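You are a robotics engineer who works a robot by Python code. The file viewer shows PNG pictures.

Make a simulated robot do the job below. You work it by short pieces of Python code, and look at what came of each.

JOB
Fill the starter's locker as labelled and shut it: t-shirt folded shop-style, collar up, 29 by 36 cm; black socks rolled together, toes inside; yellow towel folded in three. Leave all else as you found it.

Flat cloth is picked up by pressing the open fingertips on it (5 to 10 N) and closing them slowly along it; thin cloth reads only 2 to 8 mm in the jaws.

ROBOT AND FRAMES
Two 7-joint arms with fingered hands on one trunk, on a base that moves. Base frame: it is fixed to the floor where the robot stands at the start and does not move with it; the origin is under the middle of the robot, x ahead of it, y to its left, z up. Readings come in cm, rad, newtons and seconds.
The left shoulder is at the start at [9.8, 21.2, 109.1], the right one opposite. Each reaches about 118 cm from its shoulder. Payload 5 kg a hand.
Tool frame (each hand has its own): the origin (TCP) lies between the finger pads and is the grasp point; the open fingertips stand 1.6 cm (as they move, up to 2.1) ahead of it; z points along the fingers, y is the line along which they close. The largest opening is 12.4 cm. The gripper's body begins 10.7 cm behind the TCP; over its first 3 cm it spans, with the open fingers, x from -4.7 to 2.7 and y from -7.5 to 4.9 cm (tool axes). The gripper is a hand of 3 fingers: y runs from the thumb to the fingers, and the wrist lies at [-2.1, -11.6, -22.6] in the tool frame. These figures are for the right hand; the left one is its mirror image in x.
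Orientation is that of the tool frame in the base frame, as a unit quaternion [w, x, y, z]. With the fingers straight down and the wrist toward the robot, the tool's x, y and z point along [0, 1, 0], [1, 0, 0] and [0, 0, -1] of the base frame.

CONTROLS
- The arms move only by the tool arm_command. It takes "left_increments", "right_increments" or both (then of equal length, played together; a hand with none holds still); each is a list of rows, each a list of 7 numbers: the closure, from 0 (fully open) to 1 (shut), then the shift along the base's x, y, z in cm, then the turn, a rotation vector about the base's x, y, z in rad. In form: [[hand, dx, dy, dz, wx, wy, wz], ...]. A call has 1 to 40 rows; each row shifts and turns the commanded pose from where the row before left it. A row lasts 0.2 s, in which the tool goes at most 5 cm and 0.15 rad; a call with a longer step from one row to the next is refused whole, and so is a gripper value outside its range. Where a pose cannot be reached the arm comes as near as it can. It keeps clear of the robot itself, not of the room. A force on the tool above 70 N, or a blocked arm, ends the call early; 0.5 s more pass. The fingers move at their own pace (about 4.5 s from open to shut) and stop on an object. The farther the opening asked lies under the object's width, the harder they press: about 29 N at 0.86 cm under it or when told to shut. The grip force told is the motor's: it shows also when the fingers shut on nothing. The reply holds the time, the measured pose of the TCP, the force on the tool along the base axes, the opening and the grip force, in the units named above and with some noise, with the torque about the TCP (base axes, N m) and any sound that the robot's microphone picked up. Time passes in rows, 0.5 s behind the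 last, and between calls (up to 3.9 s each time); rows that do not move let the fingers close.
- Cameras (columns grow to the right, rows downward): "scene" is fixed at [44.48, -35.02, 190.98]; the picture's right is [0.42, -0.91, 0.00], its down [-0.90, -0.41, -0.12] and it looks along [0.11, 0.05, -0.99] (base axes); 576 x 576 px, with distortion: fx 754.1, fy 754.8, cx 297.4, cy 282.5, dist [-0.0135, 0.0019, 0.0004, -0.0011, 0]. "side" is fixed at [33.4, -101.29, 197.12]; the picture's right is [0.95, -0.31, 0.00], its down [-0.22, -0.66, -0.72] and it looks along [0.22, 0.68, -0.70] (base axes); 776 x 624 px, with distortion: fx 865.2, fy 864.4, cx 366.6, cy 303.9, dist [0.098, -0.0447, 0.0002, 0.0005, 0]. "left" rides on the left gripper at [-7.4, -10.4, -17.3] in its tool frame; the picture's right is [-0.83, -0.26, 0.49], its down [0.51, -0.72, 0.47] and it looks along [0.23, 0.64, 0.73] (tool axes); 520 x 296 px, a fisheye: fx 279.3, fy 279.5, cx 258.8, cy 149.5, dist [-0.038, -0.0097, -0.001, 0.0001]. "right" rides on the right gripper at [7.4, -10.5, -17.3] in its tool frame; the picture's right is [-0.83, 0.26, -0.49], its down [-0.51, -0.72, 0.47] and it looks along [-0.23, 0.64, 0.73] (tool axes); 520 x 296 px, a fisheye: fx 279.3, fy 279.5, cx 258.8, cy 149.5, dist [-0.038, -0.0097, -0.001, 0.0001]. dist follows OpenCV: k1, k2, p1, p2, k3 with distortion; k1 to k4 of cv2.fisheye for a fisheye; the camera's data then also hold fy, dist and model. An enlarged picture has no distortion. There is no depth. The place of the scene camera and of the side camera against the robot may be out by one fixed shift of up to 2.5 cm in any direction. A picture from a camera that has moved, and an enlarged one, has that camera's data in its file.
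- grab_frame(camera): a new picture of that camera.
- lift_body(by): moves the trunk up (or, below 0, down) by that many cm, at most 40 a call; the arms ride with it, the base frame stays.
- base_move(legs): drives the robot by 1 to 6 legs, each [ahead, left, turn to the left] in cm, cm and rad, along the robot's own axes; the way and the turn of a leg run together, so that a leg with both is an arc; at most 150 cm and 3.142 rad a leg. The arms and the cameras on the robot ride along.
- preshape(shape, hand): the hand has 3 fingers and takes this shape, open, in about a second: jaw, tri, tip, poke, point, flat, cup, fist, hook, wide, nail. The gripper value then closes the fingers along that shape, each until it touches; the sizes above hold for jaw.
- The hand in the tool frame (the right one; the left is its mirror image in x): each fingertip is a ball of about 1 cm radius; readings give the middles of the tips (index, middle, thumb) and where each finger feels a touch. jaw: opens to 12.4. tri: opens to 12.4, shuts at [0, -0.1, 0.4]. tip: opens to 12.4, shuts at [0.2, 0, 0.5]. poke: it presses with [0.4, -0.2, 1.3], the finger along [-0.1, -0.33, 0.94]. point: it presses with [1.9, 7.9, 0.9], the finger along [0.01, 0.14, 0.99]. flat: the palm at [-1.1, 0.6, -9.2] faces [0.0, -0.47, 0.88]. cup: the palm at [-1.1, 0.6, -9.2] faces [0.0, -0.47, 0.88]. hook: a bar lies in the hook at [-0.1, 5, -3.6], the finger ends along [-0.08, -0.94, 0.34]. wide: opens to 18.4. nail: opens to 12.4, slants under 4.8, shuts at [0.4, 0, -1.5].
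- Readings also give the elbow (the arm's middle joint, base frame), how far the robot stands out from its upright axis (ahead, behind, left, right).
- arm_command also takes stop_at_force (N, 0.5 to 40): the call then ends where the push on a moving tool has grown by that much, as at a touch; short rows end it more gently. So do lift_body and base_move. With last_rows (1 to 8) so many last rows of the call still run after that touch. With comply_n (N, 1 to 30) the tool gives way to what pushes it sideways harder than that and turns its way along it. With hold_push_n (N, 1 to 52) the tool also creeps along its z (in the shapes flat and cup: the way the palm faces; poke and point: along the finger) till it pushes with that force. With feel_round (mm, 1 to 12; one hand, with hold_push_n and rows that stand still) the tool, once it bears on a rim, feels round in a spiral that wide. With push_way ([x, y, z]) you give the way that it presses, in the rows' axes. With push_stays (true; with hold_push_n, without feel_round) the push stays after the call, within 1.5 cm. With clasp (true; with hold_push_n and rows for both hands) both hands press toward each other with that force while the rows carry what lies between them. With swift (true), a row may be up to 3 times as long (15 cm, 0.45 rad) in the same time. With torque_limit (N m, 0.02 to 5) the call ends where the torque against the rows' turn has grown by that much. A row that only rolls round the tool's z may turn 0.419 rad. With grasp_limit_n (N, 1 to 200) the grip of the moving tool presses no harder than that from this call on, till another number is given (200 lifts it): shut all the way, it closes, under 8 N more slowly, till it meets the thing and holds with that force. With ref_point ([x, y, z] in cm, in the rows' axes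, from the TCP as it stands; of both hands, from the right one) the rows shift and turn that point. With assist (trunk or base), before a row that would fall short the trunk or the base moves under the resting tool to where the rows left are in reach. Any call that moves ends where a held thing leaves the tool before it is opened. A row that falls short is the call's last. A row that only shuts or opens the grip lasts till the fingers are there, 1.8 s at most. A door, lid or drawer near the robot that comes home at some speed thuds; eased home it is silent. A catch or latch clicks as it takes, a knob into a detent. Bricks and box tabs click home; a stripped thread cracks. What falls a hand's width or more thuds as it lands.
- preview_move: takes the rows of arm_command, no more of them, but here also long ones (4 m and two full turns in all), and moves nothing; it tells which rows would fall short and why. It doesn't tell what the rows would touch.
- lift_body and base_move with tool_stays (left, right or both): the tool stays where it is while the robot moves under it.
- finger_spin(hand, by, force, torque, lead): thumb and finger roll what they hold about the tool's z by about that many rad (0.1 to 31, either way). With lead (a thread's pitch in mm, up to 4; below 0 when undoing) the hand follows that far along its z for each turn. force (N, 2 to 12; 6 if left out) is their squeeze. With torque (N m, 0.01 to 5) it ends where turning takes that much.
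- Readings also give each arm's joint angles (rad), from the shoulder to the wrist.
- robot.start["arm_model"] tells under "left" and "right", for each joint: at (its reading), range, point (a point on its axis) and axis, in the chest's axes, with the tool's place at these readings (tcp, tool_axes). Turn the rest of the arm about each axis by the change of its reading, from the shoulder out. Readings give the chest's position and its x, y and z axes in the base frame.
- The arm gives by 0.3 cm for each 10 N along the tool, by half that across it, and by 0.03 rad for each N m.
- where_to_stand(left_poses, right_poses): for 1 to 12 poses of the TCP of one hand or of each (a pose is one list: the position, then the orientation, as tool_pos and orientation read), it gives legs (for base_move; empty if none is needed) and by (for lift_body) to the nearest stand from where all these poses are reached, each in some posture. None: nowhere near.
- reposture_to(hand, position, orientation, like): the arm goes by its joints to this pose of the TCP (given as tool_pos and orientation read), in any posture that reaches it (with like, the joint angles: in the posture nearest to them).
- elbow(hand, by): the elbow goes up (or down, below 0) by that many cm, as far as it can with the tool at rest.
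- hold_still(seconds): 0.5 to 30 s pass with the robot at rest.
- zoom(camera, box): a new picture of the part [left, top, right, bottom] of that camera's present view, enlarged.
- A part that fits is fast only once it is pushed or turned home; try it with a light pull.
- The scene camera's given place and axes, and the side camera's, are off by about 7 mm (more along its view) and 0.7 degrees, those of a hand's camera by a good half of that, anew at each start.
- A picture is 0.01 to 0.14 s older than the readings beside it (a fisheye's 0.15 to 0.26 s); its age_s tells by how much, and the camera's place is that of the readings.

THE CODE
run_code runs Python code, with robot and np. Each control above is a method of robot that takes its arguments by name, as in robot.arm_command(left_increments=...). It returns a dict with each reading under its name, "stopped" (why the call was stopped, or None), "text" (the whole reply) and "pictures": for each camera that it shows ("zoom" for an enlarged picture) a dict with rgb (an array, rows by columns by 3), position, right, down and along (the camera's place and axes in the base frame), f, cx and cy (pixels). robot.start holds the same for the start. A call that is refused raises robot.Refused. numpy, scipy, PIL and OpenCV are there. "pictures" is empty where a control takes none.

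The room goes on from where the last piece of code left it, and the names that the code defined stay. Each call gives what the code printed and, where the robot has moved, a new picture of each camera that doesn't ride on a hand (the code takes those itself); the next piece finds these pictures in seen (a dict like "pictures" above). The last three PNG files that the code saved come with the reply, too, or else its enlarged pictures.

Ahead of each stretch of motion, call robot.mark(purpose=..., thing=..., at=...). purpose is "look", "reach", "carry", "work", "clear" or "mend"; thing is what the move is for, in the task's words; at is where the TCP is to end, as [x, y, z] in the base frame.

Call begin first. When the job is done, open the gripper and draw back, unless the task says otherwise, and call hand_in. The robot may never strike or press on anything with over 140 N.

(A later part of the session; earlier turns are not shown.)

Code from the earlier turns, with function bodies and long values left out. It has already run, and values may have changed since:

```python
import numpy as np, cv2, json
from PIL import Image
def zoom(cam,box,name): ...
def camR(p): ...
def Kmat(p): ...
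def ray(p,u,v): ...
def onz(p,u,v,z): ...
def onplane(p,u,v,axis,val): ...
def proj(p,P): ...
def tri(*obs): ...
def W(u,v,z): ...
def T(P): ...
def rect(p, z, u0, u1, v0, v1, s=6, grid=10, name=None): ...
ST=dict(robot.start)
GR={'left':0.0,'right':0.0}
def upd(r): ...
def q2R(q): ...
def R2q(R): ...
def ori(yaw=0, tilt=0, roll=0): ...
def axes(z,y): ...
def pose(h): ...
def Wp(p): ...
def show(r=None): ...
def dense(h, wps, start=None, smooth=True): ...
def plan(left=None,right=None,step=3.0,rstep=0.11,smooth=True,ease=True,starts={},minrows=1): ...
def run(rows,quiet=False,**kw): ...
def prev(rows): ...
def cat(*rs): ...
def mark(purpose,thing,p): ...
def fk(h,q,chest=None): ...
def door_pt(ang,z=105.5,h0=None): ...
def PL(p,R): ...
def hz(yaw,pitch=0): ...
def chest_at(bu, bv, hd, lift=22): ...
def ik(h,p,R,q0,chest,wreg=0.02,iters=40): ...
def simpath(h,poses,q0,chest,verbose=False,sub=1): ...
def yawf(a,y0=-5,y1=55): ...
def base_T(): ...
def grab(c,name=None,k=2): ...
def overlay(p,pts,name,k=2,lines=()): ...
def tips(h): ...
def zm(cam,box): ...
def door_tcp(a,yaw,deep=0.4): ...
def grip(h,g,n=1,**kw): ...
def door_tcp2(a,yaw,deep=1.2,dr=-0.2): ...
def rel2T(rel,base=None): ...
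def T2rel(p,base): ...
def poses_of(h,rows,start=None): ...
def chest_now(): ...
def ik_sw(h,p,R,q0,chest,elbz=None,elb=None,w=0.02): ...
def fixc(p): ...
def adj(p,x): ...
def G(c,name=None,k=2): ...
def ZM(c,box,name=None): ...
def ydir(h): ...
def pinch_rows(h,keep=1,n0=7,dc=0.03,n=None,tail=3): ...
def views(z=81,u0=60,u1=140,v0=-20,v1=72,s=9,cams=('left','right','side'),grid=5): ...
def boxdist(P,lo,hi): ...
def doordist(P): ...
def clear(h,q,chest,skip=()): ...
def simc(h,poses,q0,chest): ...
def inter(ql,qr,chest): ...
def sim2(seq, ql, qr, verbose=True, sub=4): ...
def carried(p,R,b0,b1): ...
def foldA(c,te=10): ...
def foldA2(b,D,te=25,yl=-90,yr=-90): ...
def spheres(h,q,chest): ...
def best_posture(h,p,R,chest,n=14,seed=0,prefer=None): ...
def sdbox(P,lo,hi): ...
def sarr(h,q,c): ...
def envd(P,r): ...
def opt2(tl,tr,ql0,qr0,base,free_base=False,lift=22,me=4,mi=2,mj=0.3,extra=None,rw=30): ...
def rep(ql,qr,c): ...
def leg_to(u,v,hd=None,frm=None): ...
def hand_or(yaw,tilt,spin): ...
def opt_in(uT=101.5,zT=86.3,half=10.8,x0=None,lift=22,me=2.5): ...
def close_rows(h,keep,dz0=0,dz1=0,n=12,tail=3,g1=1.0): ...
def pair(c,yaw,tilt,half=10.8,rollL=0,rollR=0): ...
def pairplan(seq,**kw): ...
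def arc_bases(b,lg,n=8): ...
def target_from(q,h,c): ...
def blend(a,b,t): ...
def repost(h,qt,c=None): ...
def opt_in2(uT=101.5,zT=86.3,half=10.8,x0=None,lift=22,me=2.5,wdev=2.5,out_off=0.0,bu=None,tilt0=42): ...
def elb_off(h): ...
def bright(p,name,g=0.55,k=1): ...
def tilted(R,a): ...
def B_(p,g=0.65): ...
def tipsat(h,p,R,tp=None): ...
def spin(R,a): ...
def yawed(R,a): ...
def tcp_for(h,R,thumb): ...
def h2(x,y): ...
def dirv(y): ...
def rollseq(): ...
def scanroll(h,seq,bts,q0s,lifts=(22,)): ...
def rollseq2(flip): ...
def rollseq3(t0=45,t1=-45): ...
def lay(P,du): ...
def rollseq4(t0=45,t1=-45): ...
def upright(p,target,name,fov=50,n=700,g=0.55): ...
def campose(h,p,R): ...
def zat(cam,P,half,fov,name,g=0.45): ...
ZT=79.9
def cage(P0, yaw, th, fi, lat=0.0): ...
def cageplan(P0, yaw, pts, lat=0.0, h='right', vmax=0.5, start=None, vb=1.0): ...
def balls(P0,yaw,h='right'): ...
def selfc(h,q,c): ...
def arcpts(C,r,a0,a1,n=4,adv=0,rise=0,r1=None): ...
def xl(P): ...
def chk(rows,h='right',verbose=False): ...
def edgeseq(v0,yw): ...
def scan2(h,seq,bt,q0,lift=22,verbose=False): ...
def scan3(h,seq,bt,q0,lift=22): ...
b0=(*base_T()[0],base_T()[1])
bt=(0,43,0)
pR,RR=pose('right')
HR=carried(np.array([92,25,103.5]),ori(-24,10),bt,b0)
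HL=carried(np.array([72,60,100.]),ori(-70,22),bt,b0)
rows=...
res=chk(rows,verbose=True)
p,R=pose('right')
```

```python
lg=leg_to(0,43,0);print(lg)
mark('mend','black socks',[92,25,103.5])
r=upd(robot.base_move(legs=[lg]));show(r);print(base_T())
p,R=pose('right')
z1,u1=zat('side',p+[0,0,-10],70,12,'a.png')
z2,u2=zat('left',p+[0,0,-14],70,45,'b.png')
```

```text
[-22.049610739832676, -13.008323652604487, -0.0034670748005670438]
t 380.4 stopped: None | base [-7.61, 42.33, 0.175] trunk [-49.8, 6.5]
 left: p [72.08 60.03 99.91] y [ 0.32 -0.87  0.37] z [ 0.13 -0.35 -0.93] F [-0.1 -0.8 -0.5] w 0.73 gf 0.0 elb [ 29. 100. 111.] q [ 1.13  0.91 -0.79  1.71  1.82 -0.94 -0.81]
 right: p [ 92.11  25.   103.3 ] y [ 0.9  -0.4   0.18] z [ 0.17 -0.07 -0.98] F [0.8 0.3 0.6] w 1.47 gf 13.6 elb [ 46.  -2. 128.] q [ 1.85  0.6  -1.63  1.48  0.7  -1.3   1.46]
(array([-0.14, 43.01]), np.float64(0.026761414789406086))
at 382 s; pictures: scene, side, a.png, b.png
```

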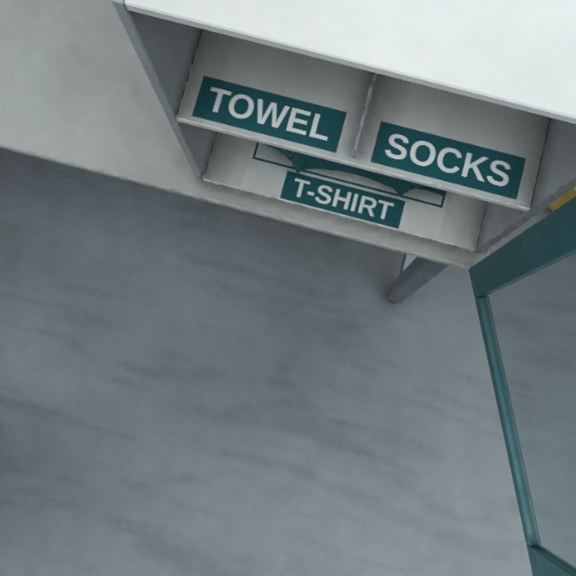

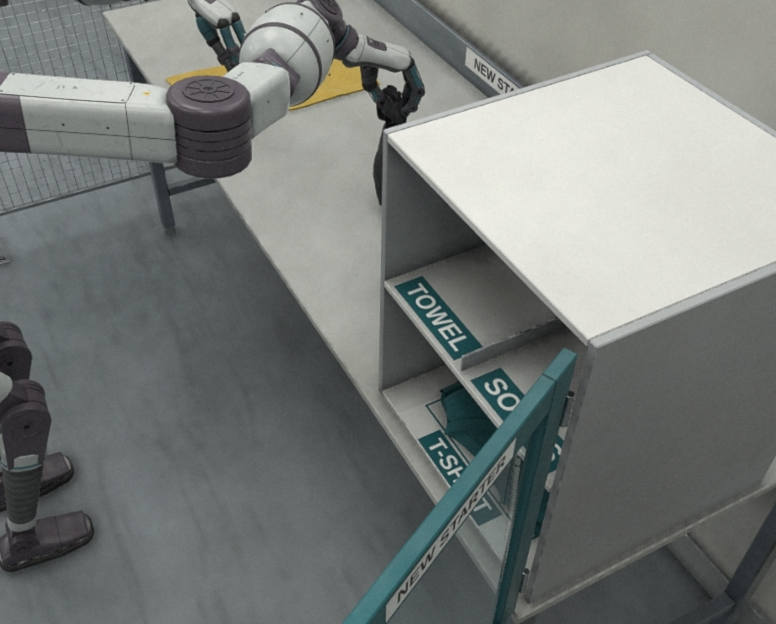

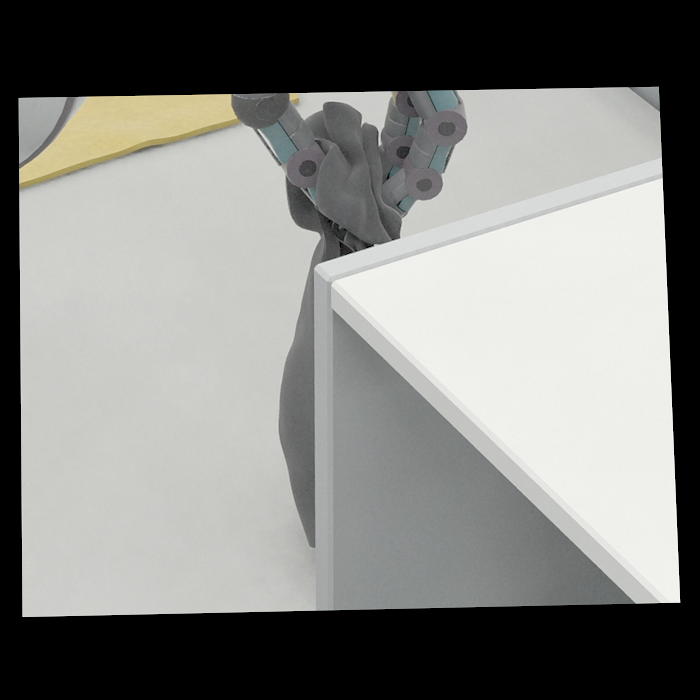

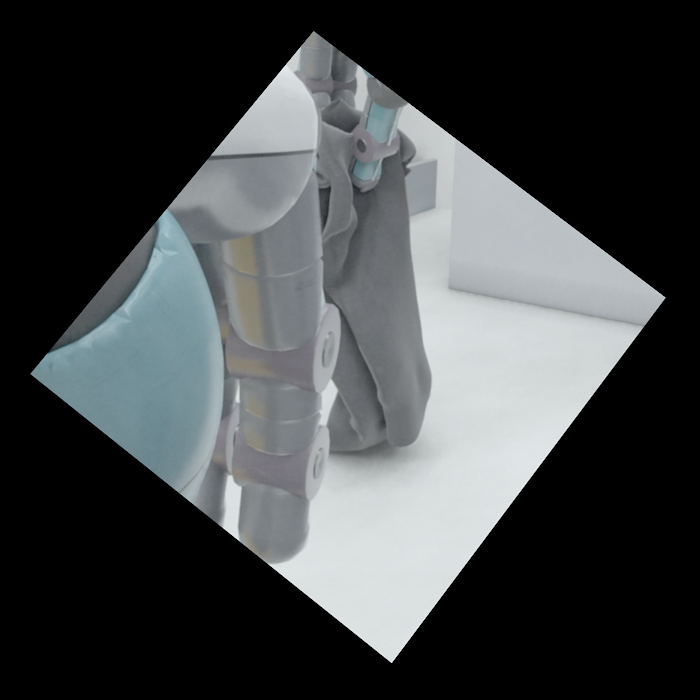

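```python
rows=plan(right=[([86.5,27.5,98.5],ori(-24,12),1),([80.5,30.2,90],ori(-22,14),1),([76.5,32,83.6],ori(-20,15),1)],
          left=[([77,54,97],ori(-74,26),0.95),([82,48,93.5],ori(-78,31),0.95),([86,43,91],ori(-80,35),0.95)],step=2.0)
chk(rows,verbose=True)
```

```text
15 rows {'err': 0, 'inter': 9.2, 'env': 99, 'margin': 0.6, 'selfc': 1.2}
   left [86. 43. 91.] q [ 1.23  0.37 -0.77  1.01  1.98 -1.06 -1.36] elb [ 42.  79. 104.] wr [ 84.2  65.4 102.8] m0.77 j2 {}
   right [76.5 32.  83.6] q [ 1.61  0.61 -1.8   1.78  0.29 -1.4   1.86] elb [ 44.  -3. 118.] wr [ 59.8  35.8 102.4] m0.60 j6 {}
   inter (13.6, 'hand', 'hand')
at 382 s; pictures: none, as the robot has not moved
```

```python
mark('mend','black socks',[76.5,32,83.6])
r=run(rows)
p,R=pose('right')
z1,u1=zat('side',[80,30,81],80,13,'a.png')
z2,u2=zat('left',[84,29,81],130,70,'b.png')
pl=G('left');im=rect(pl,80.6,60,110,10,50,s=16,grid=5);Image.fromarray(bright(im) if False else (255*(im/255.)**0.5).astype(np.uint8)).save('c.png')
```

```text
t 385.7 stopped: None | base [-7.6, 42.33, 0.175] trunk [-49.8, 6.5]
 left: p [85.94 43.01 90.96] y [ 0.14 -0.81  0.57] z [ 0.1  -0.56 -0.82] F [ 0.  -0.5 -0.4] w 0.73 gf 0.0 elb [ 42.  79. 104.] q [ 1.23  0.36 -0.76  1.02  1.96 -1.07 -1.36]
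 right: p [76.48 31.9  83.62] y [ 0.91 -0.33  0.25] z [ 0.24 -0.09 -0.97] F [0.4 0.1 1. ] w 1.47 gf 14.0 elb [ 44.  -3. 118.] q [ 1.6   0.61 -1.78  1.78  0.3  -1.41  1.85]
at 386 s; pictures: scene, side, a.png, b.png, c.png
```

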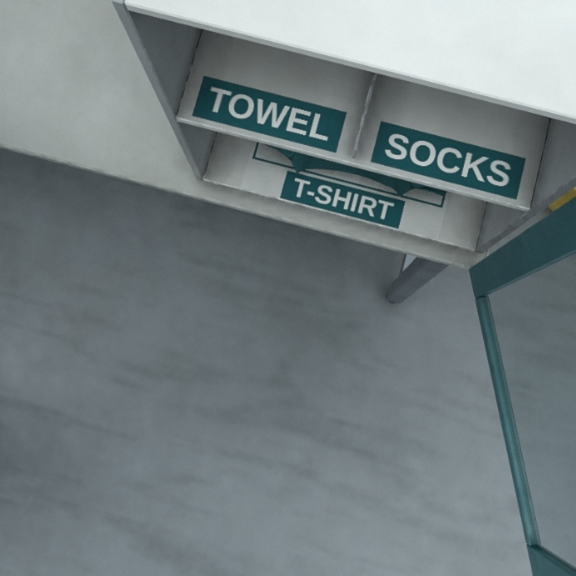

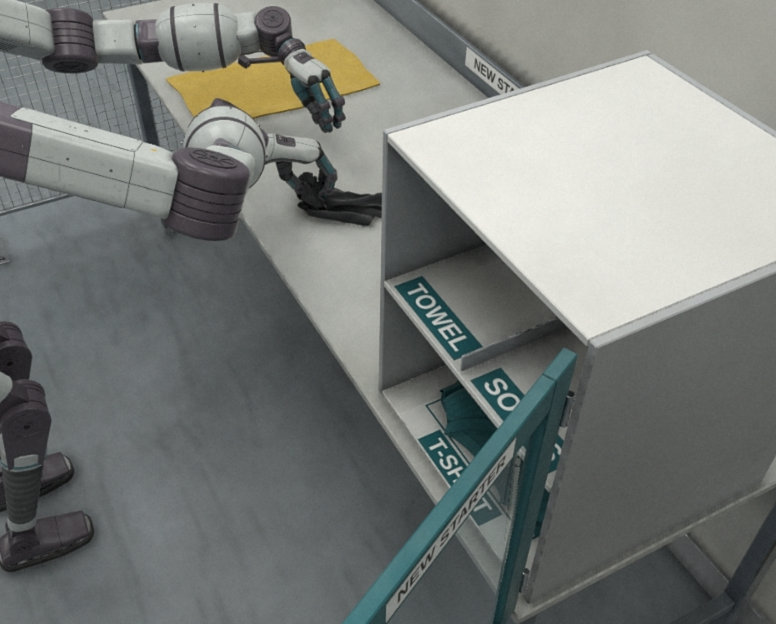

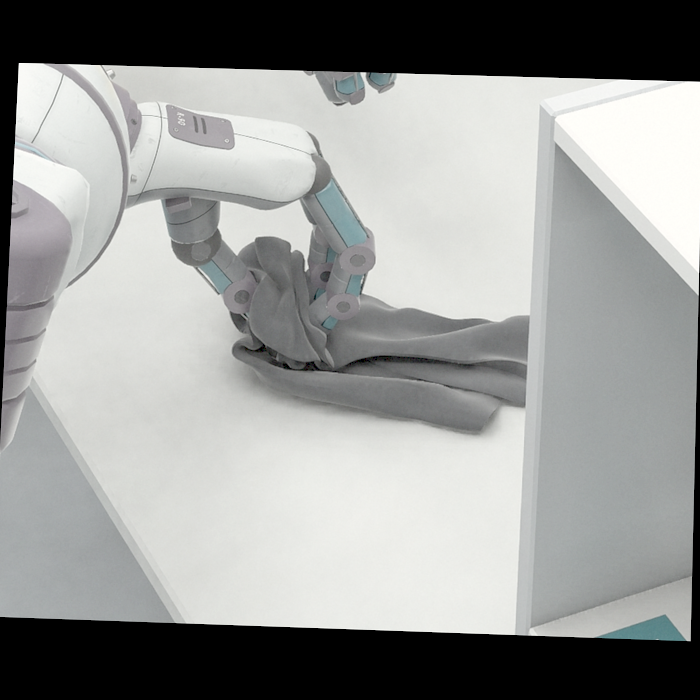

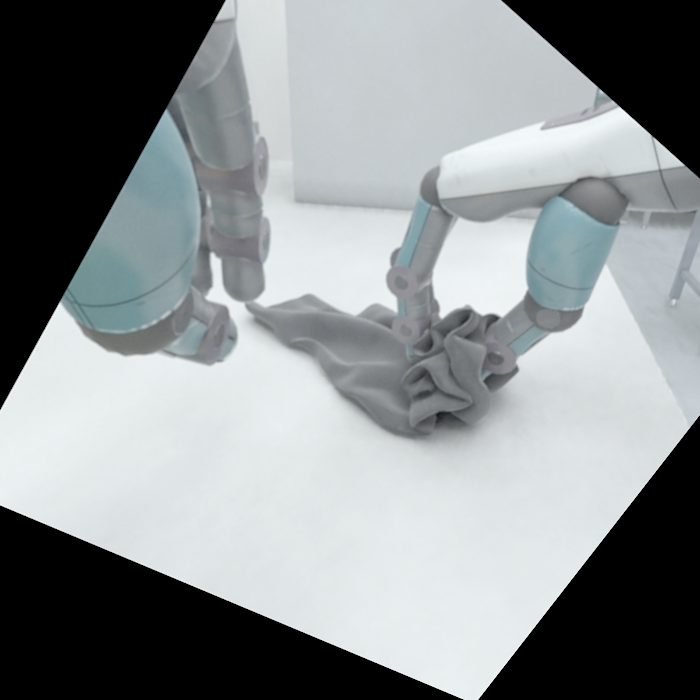

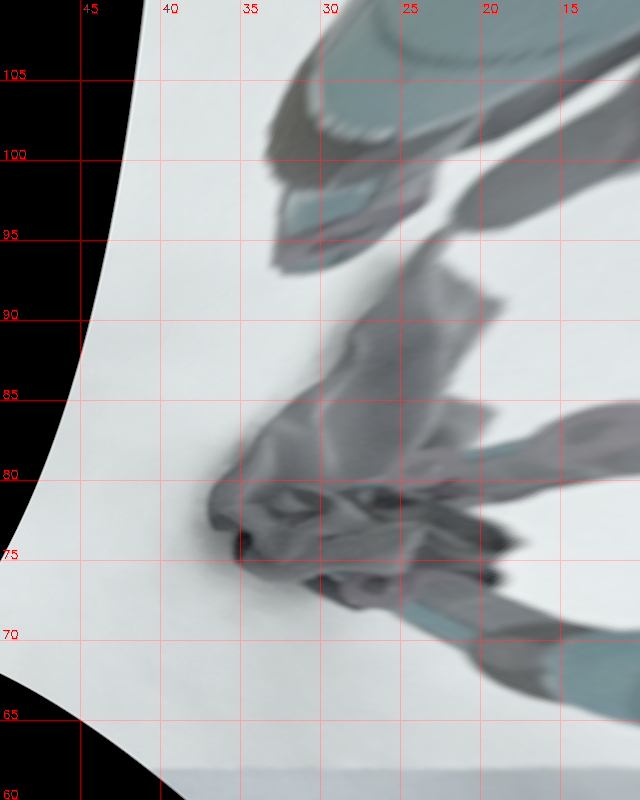

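```python
z1,u1=zat('side',[82,28,81],42,6.5,'a.png')
z3,u3=zat('right',[84,27,81],100,55,'b.png')
z2,u2=zat('left',[84,28,81],75,40,'c.png')
```

```text
at 386 s; pictures: a.png, b.png, c.png
```

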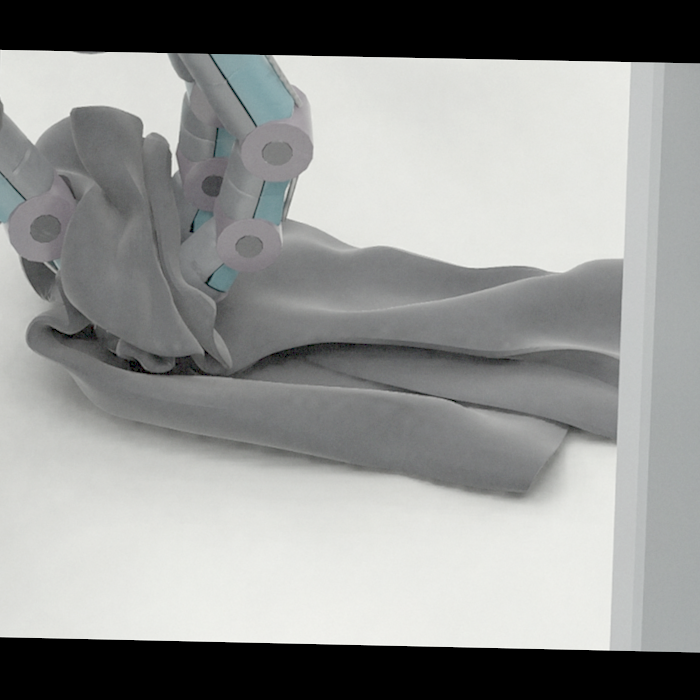

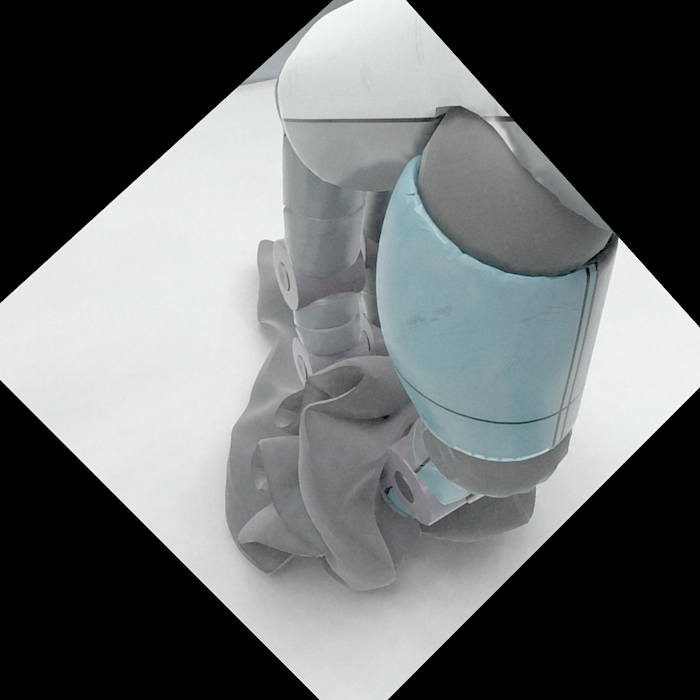

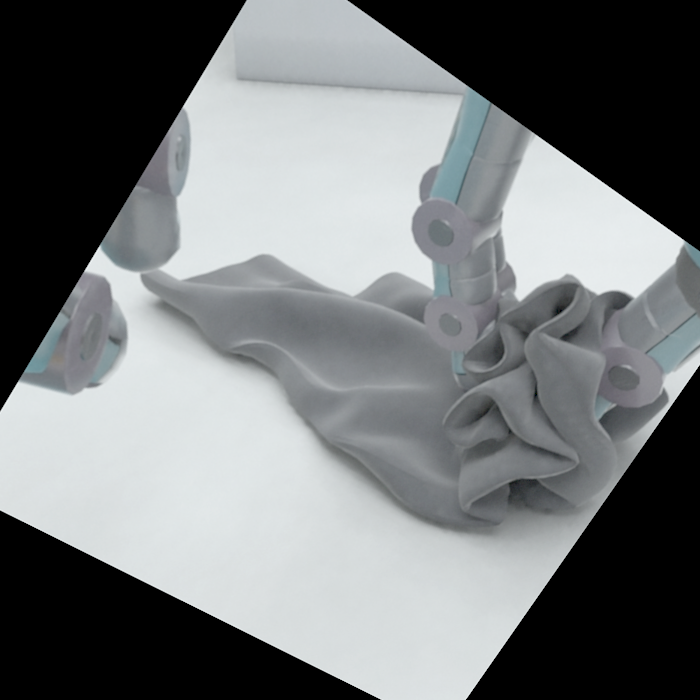

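```python
P0=np.array([76.5,31.9,ZT]);YW=-20
print(balls(P0,YW),GR)
b=balls(P0,YW);fi=b[:2].mean(0);th=b[2]
# current commanded state (closure 1) and the opening path
p,R=pose('right')
q1=cage(P0,-14,(-4.0,3.0),(1.0,3.4),0.2);q2=cage(P0,-6,(-10.5,3.2),(-0.5,3.0),0.2)
print(q1,q2)
rows=plan(right=[q1,q2],minrows=15,ease=False)
chk(rows,verbose=True)
```

```text
[[ 1.56 -0.95  3.68]
 [ 1.72  1.62  3.63]
 [-1.26  0.28  3.23]] {'left': 0.95, 'right': 1.0}
(array([75.01, 32.27, 83.52]), Rotation.from_matrix(array([[ 0.07,  0.99,  0.08],
                            [ 1.  , -0.07, -0.01],
                            [ 0.  ,  0.08, -1.  ]])), 0.7619612668086708) (array([71.04, 32.47, 83.42]), Rotation.from_matrix(array([[-0.07,  1.  , -0.02],
                            [ 1.  ,  0.07, -0.  ],
                            [ 0.  , -0.02, -1.  ]])), 0.3549387918334702)
15 rows {'err': 0, 'inter': 13.4, 'env': 99, 'margin': 0.62, 'selfc': 1.2}
   left [85.94 43.01 90.96] q [ 1.23  0.37 -0.76  1.02  1.96 -1.07 -1.36] elb [ 42.  79. 104.] wr [ 84.1  65.4 102.9] m0.77 j2 {}
   right [71.04 32.47 83.42] q [ 1.65  0.71 -1.78  1.86  0.6  -1.18  1.55] elb [ 42.  -7. 120.] wr [ 59.8  31.5 106.2] m0.66 j4 {}
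   inter (15.0, 'hand', 'hand')
at 386 s; pictures: none, as the robot has not moved
```

```python
mark('mend','black socks',q2[0])
r=run(rows)
print(balls(P0,YW))
z1,u1=zat('side',[78,29,81],48,7.5,'a.png')
z3,u3=zat('right',[77,30,81],100,55,'b.png')
z2,u2=zat('left',[80,30,81],85,45,'c.png')
```

```text
t 389.9 stopped: None | base [-7.6, 42.33, 0.175] trunk [-49.8, 6.5]
 left: p [85.95 43.01 91.  ] y [ 0.14 -0.81  0.57] z [ 0.11 -0.56 -0.82] F [-0.2 -0.4 -0.5] w 0.73 gf 0.0 elb [ 42.  79. 104.] q [ 1.23  0.36 -0.76  1.02  1.96 -1.07 -1.36]
 right: p [71.07 32.43 83.48] y [ 0.99 -0.11 -0.02] z [-0.01  0.01 -1.  ] F [ 0.4 -0.2  0.5] w 6.71 gf 0.0 elb [ 42.  -7. 120.] q [ 1.66  0.71 -1.78  1.86  0.59 -1.18  1.56]
[[-1.11 -0.5   3.08]
 [-0.5   1.83  3.03]
 [-9.74  2.49  3.27]]
at 390 s; pictures: scene, side, a.png, b.png, c.png
```

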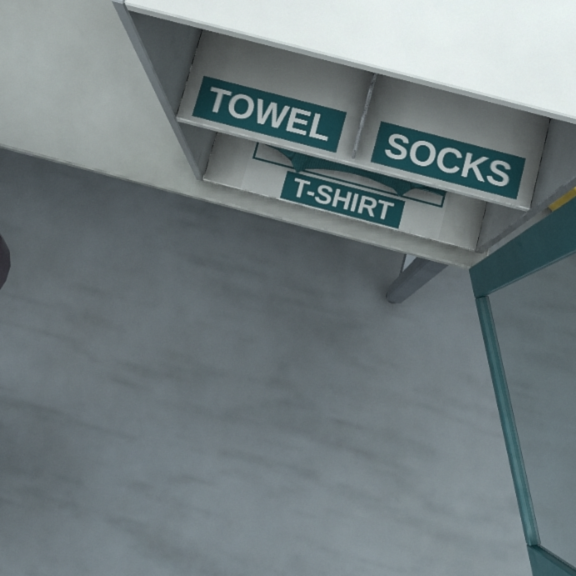

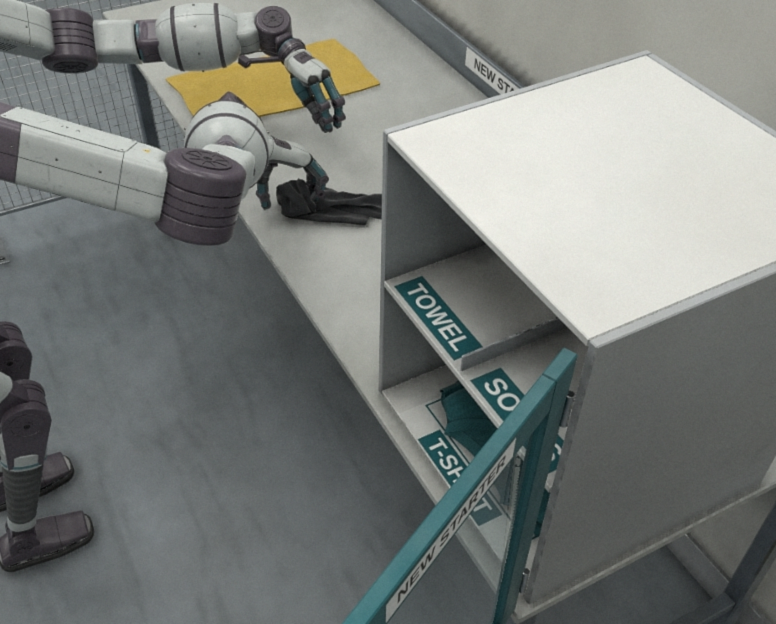

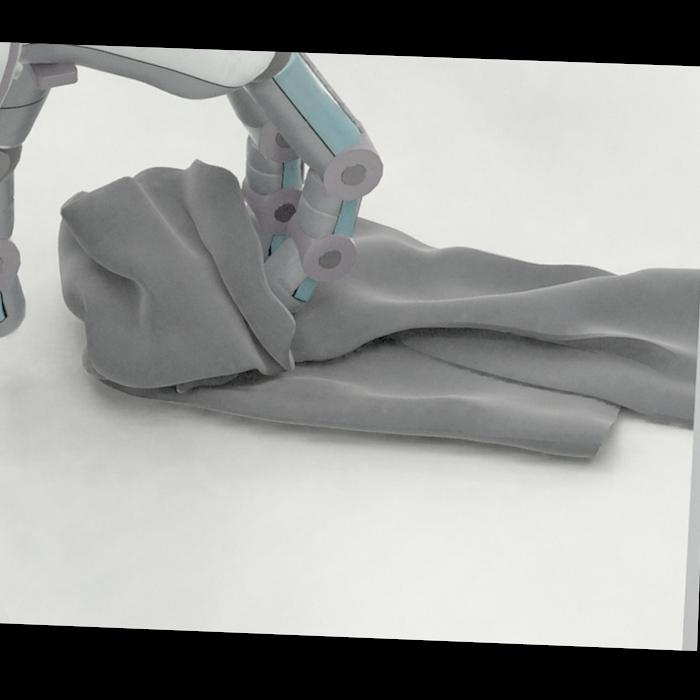

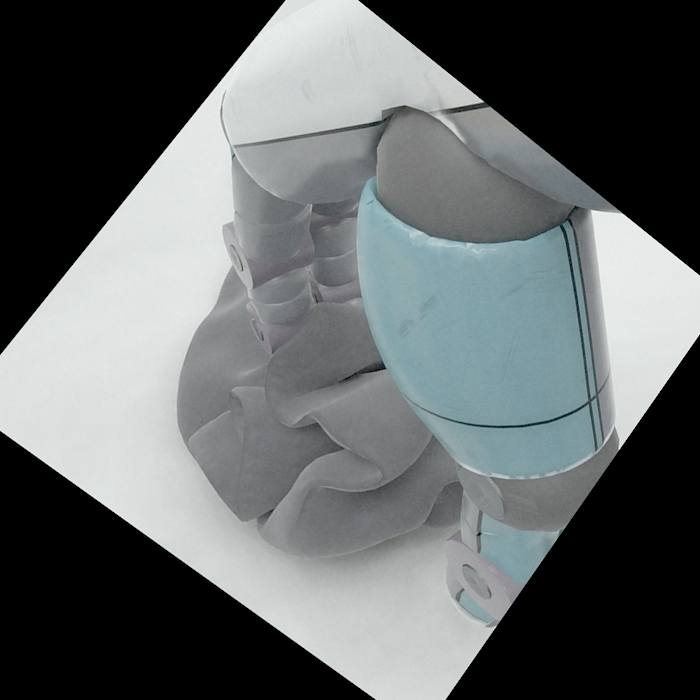

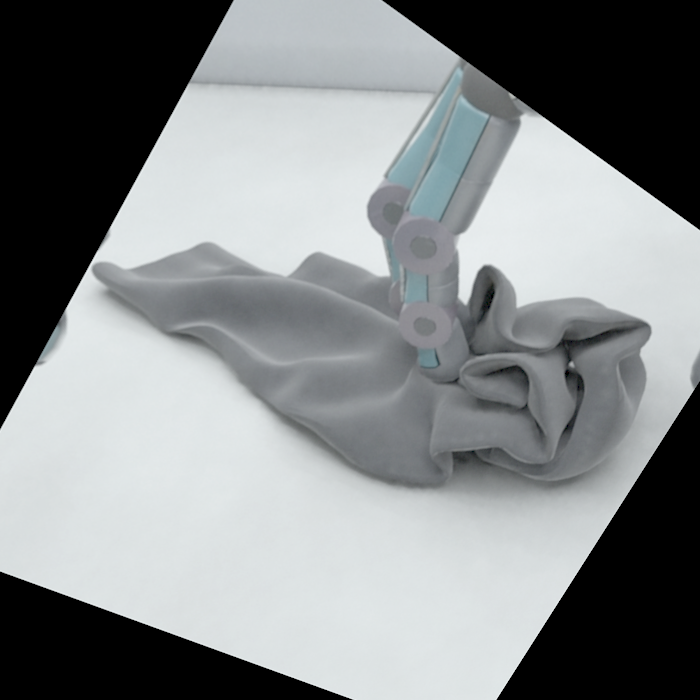

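```python
def gam(im,g=0.5): return (255*(im/255.)**g).astype(np.uint8)
z1,u1=zat('side',[78,29,81],60,7.5,'a.png')
a=gam(rect(z1,80.8,62,98,14,44,s=20,grid=5));z2,u2=zat('left',[80,30,81],85,45,'c.png');b=gam(rect(z2,80.8,62,98,14,44,s=20,grid=5))
Image.fromarray(np.hstack([a,b])).save('a.png')
for yw,tl in((-90,5),(-85,10),(-100,5)):
    rows=plan(left=[([84.5,33,87.5],ori((yw-80)/2,20),0.87),([82.8,28.2,84],ori(yw,tl),0.845)],step=2.0)
    chk(rows,verbose=True)
```

```text
10 rows {'err': 0, 'inter': 4.2, 'env': 99, 'margin': 0.51, 'selfc': 1.2}
   left [82.8 28.2 84. ] q [ 1.43  0.11 -1.13  0.85  1.61 -1.1  -1.09] elb [ 48.  66. 110.] wr [ 84.9  41.7 105.5] m0.51 j2 {}
   right [71.07 32.43 83.48] q [ 1.66  0.71 -1.78  1.86  0.59 -1.18  1.56] elb [ 42.  -7. 120.] wr [ 59.7  31.4 106.2] m0.65 j4 {}
   inter (4.2, 'hand', 'hand')
10 rows {'err': 0, 'inter': 3.8, 'env': 99, 'margin': 0.56, 'selfc': 1.3}
   left [82.8 28.2 84. ] q [ 1.38  0.16 -1.1   0.93  1.61 -1.02 -1.04] elb [ 47.  68. 108.] wr [ 83.6  43.6 104.2] m0.56 j2 {}
   right [71.07 32.43 83.48] q [ 1.66  0.71 -1.78  1.86  0.59 -1.18  1.56] elb [ 42.  -7. 120.] wr [ 59.7  31.4 106.2] m0.65 j4 {}
   inter (3.8, 'hand', 'hand')
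10 rows {'err': 0, 'inter': 4.7, 'env': 99, 'margin': 0.43, 'selfc': -0.5}
   left [82.8 28.2 84. ] q [ 1.47  0.03 -1.11  0.68  1.67 -1.23 -1.33] elb [ 49.  62. 112.] wr [ 87.2  41.1 105.5] m0.43 j2 {}
   right [71.07 32.43 83.48] q [ 1.66  0.71 -1.78  1.86  0.59 -1.18  1.56] elb [ 42.  -7. 120.] wr [ 59.7  31.4 106.2] m0.65 j4 {}
   inter (4.7, 'hand', 'hand')
at 390 s; pictures: c.png, a.png
```

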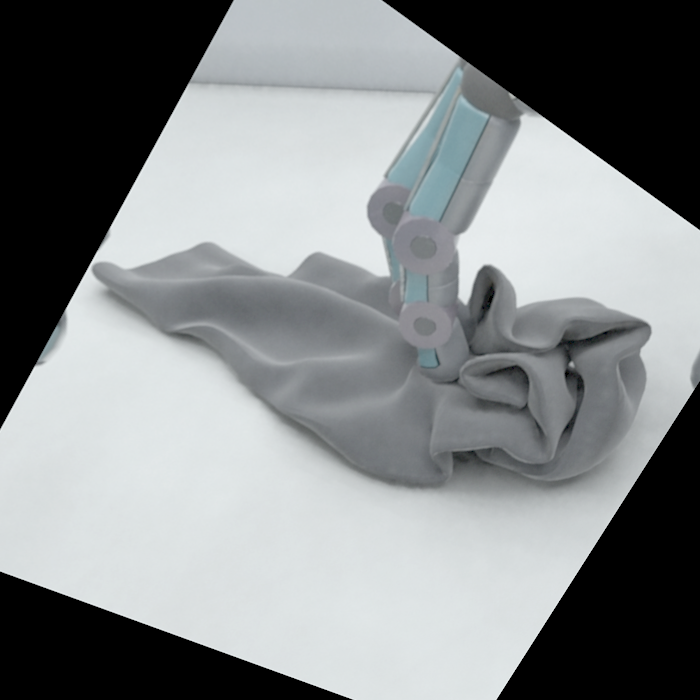

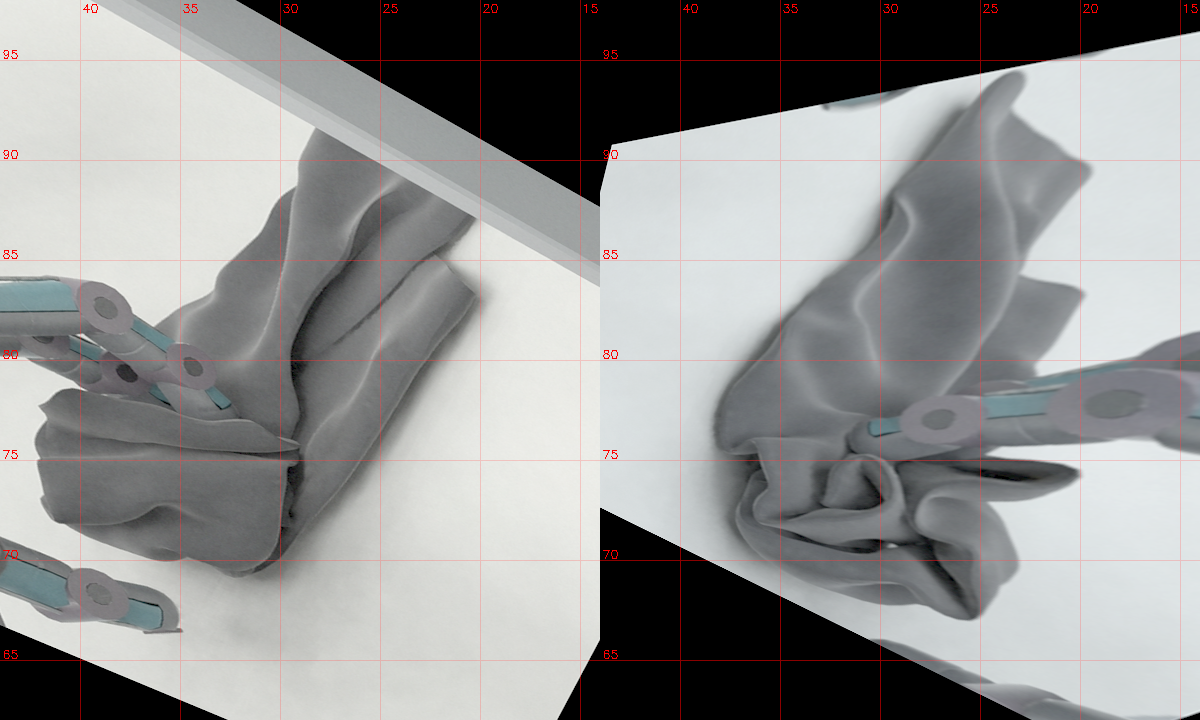

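```python
rows=plan(left=[([83.8,33.5,87.5],ori(-85,20),0.87),([81.8,28.8,83.3],ori(-90,5),0.845)],step=2.0)
c=chk(rows)
assert c['inter']>2 and c['selfc']>0
mark('mend','black socks',[81.8,28.8,82.3])
r=run(rows,quiet=True)
z2,u2=zat('left',[83,28,81],110,55,'b.png')
r=run({'left_increments':[[0.845,0,0,0,0,0,0]]*6},hold_push_n=4,push_stays=True)
print(tips('left'))
z1,u1=zat('side',[78,29,81],48,7.5,'a.png')
z2,u2=zat('left',[78,30,81],110,60,'c.png')
```

```text
10 rows {'err': 0, 'inter': 3.1, 'env': 99, 'margin': 0.54, 'selfc': 1.3}
t 394.2 stopped: None | base [-7.6, 42.33, 0.175] trunk [-49.8, 6.5]
 left: p [81.81 28.68 82.29] y [-0.   -1.    0.09] z [-0.   -0.09 -1.  ] F [-0.2 -0.4  0.3] w 1.81 gf 0.1 elb [ 48.  67. 109.] q [ 1.41  0.13 -1.14  0.87  1.61 -1.09 -1.1 ]
 right: p [71.06 32.43 83.48] y [ 0.99 -0.11 -0.02] z [-0.01  0.01 -1.  ] F [ 0.6 -0.   0.5] w 7.85 gf 0.1 elb [ 42.  -7. 120.] q [ 1.66  0.71 -1.78  1.86  0.59 -1.18  1.56]
[[81.05 26.78 82.02]
 [83.44 26.76 81.98]
 [81.92 30.62 81.71]]
at 394 s; pictures: scene, side, b.png, a.png, c.png
```

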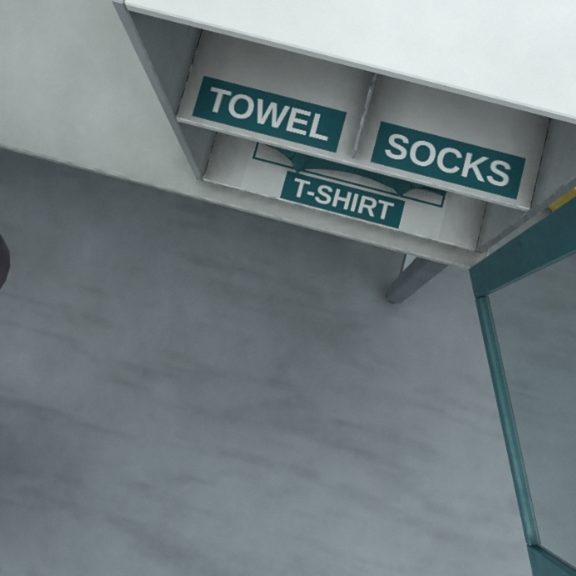

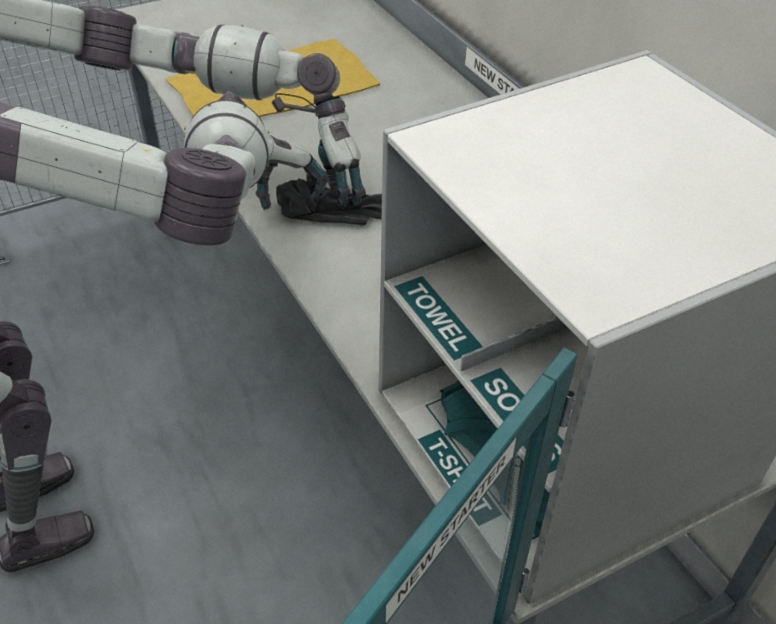

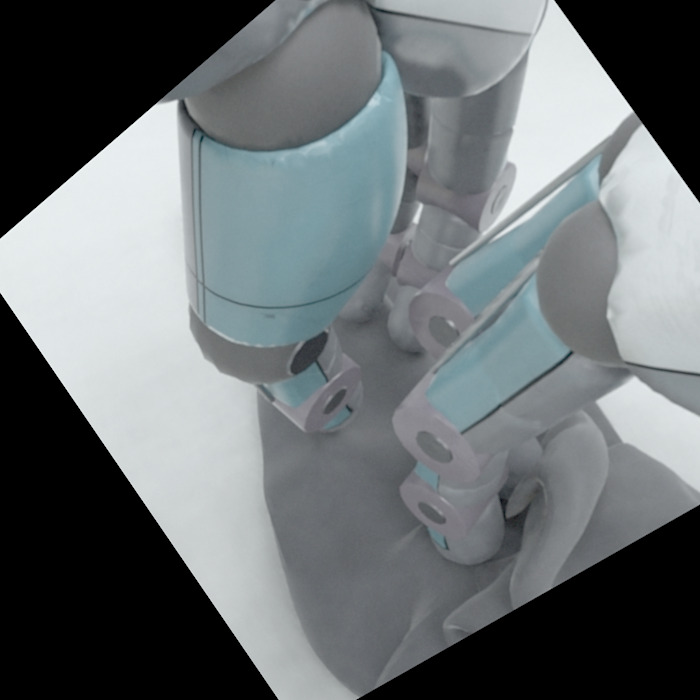

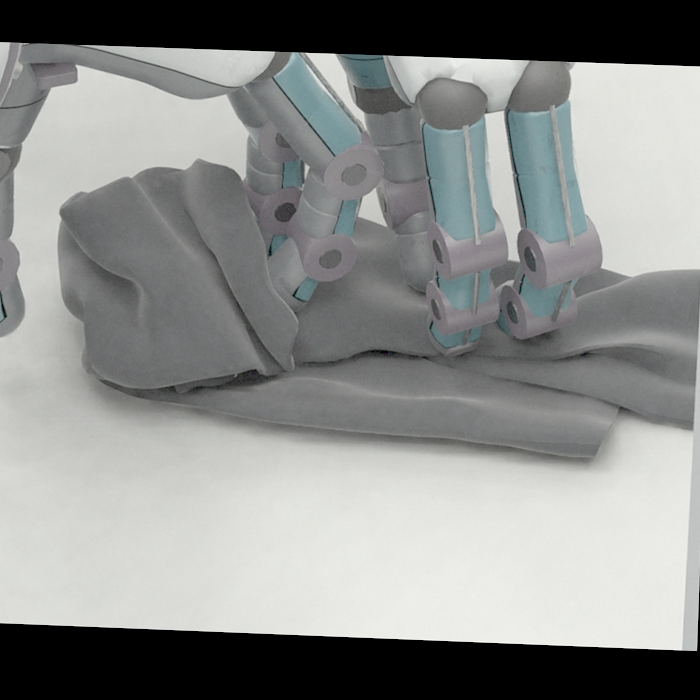

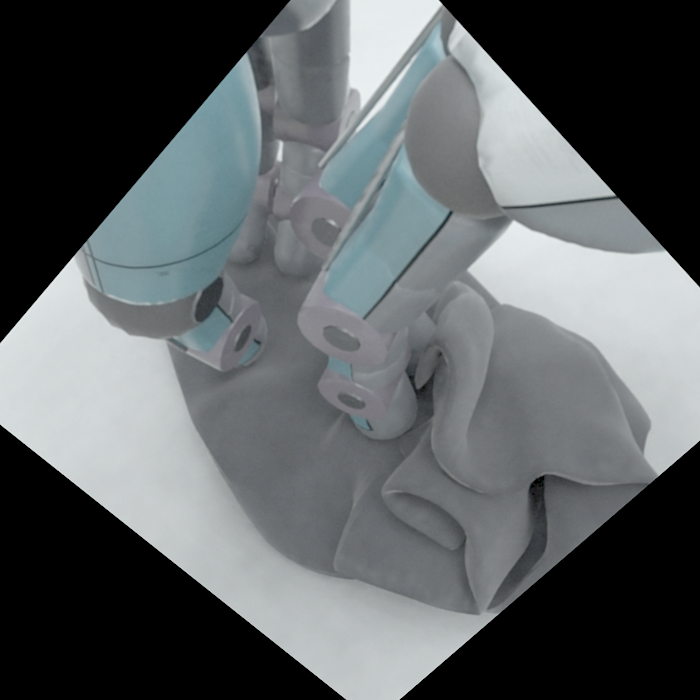

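```python
r=run({'left_increments':[[0.845,0,0,0,0,0,0]]*5},hold_push_n=4,push_stays=True)
print(tips('left'))
assert T(ST['left_force'])[2]>2
p,R=pose('right')
P1=tips('right')[:2].mean(0);print(P1)
q1=cage([72.0,31.5],4,(-11,3.2),(0,2.9),0.2);q2=cage([67.5,30.3],12,(-11.5,3.2),(0,2.7),0.2)
rows=plan(right=[q1,q2],step=1.2)
c=chk(rows);assert c['inter']>2 and c['selfc']>0 and c['err']<0.3
mark('mend','black socks',q2[0])
r=run(rows)
print(tips('right'))
z1,u1=zat('side',[74,29,81],55,8.5,'a.png')
z2,u2=zat('left',[72,30,81],120,65,'c.png')
z3,u3=zat('right',[70,30,81],110,60,'b.png')
```

```text
t 395.5 stopped: None | base [-7.6, 42.33, 0.175] trunk [-49.8, 6.5]
 left: p [81.85 28.62 82.05] y [-0.   -1.    0.09] z [-0.   -0.09 -1.  ] F [0.  0.6 3.9] w 1.99 gf 0.1 elb [ 48.  67. 109.] q [ 1.41  0.12 -1.14  0.86  1.61 -1.09 -1.1 ]
 right: p [71.02 32.44 83.49] y [ 0.99 -0.11 -0.02] z [-0.01  0.01 -1.  ] F [0.3 0.  0.6] w 7.85 gf 0.0 elb [ 42.  -7. 120.] q [ 1.66  0.71 -1.78  1.86  0.59 -1.18  1.56]
[[80.96 26.69 81.73]
 [83.48 26.7  81.74]
 [81.88 30.54 81.51]]
[75.84 31.5  82.89]
10 rows {'err': 0, 'inter': 3.5, 'env': 99, 'margin': 0.44, 'selfc': 1.3}
t 398.0 stopped: None | base [-7.6, 42.33, 0.175] trunk [-49.8, 6.5]
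 left: p [81.78 28.56 81.91] y [-0.   -1.    0.09] z [-0.   -0.09 -1.  ] F [-0.1 -0.3  3.9] w 1.48 gf 1.1 elb [ 47.  67. 109.] q [ 1.4   0.12 -1.14  0.86  1.61 -1.09 -1.11]
 right: p [61.86 29.11 83.25] y [ 0.98  0.21 -0.04] z [-0.04 -0.01 -1.  ] F [0.9 0.4 0.2] w 9.48 gf 0.0 elb [ 36. -13. 122.] q [ 1.67  0.9  -1.87  2.07  0.55 -1.    1.33]
[[67.25 31.09 82.52]
 [67.75 28.7  82.56]
 [56.22 27.77 83.  ]]
at 400 s; pictures: scene, side, a.png, c.png, b.png
```

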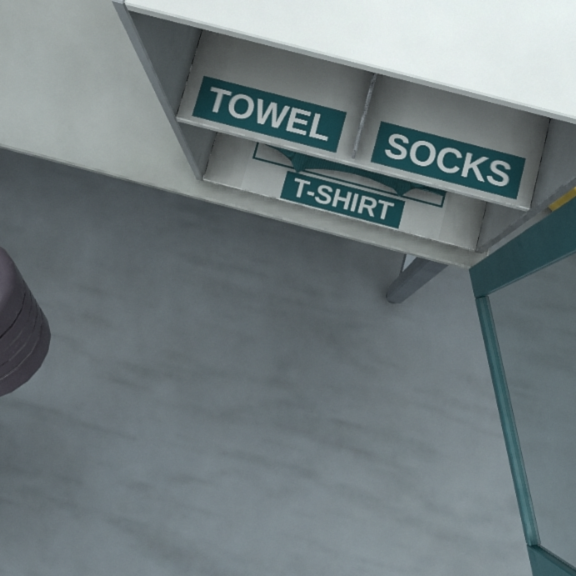

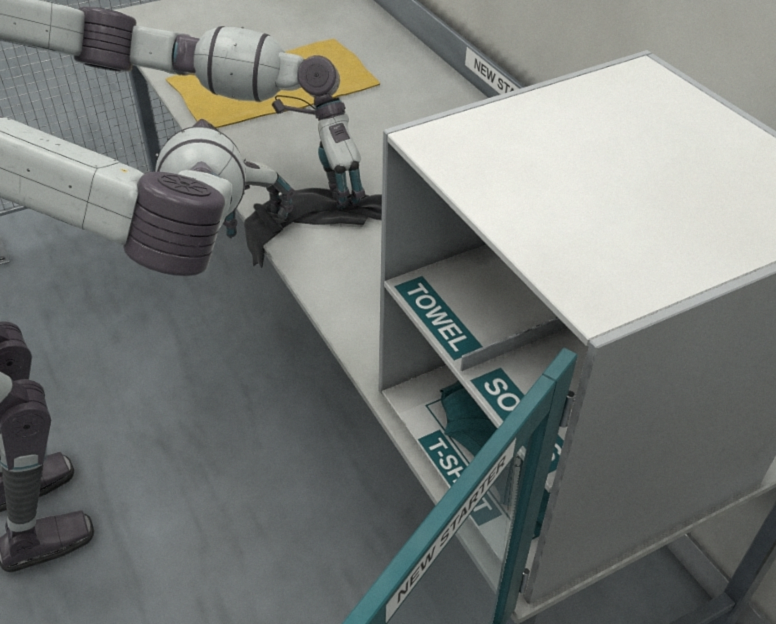

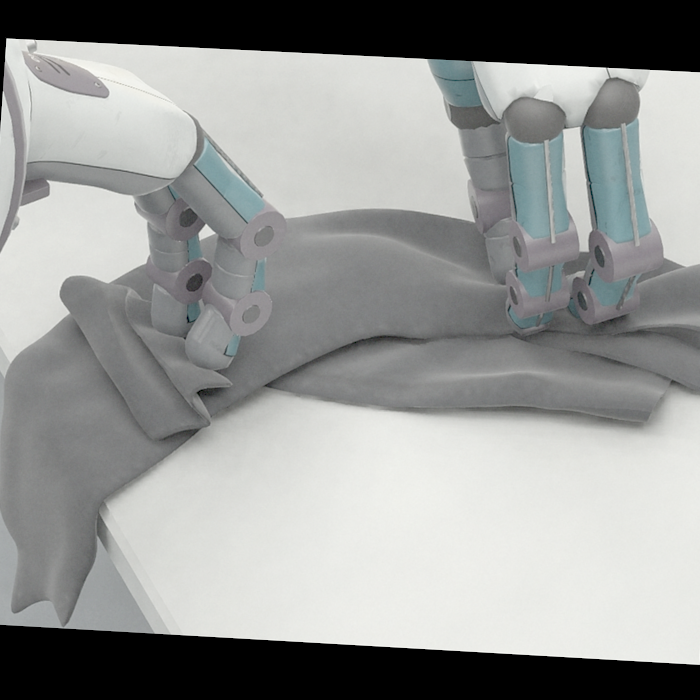

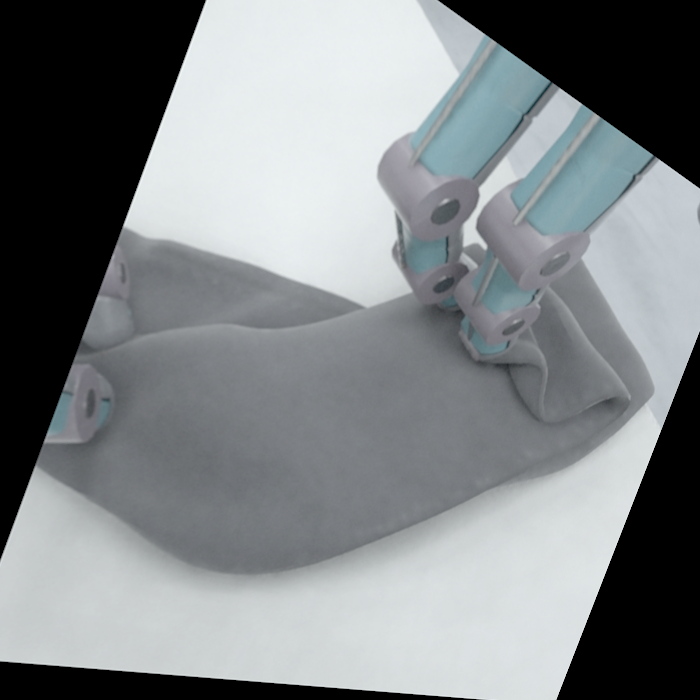

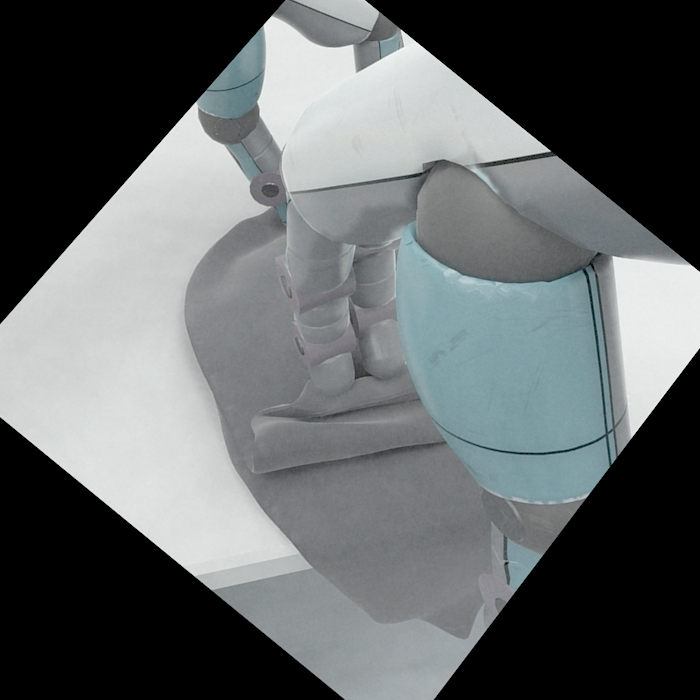

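```python
z1,u1=zat('side',[64,27,80],36,5.2,'a.png',g=0.55)
z2,u2=zat('left',[65,30,81],60,32,'c.png',g=0.6)
z3,u3=zat('right',[63,30,81],70,40,'b.png',g=0.6)
```

```text
at 400 s; pictures: a.png, c.png, b.png
```

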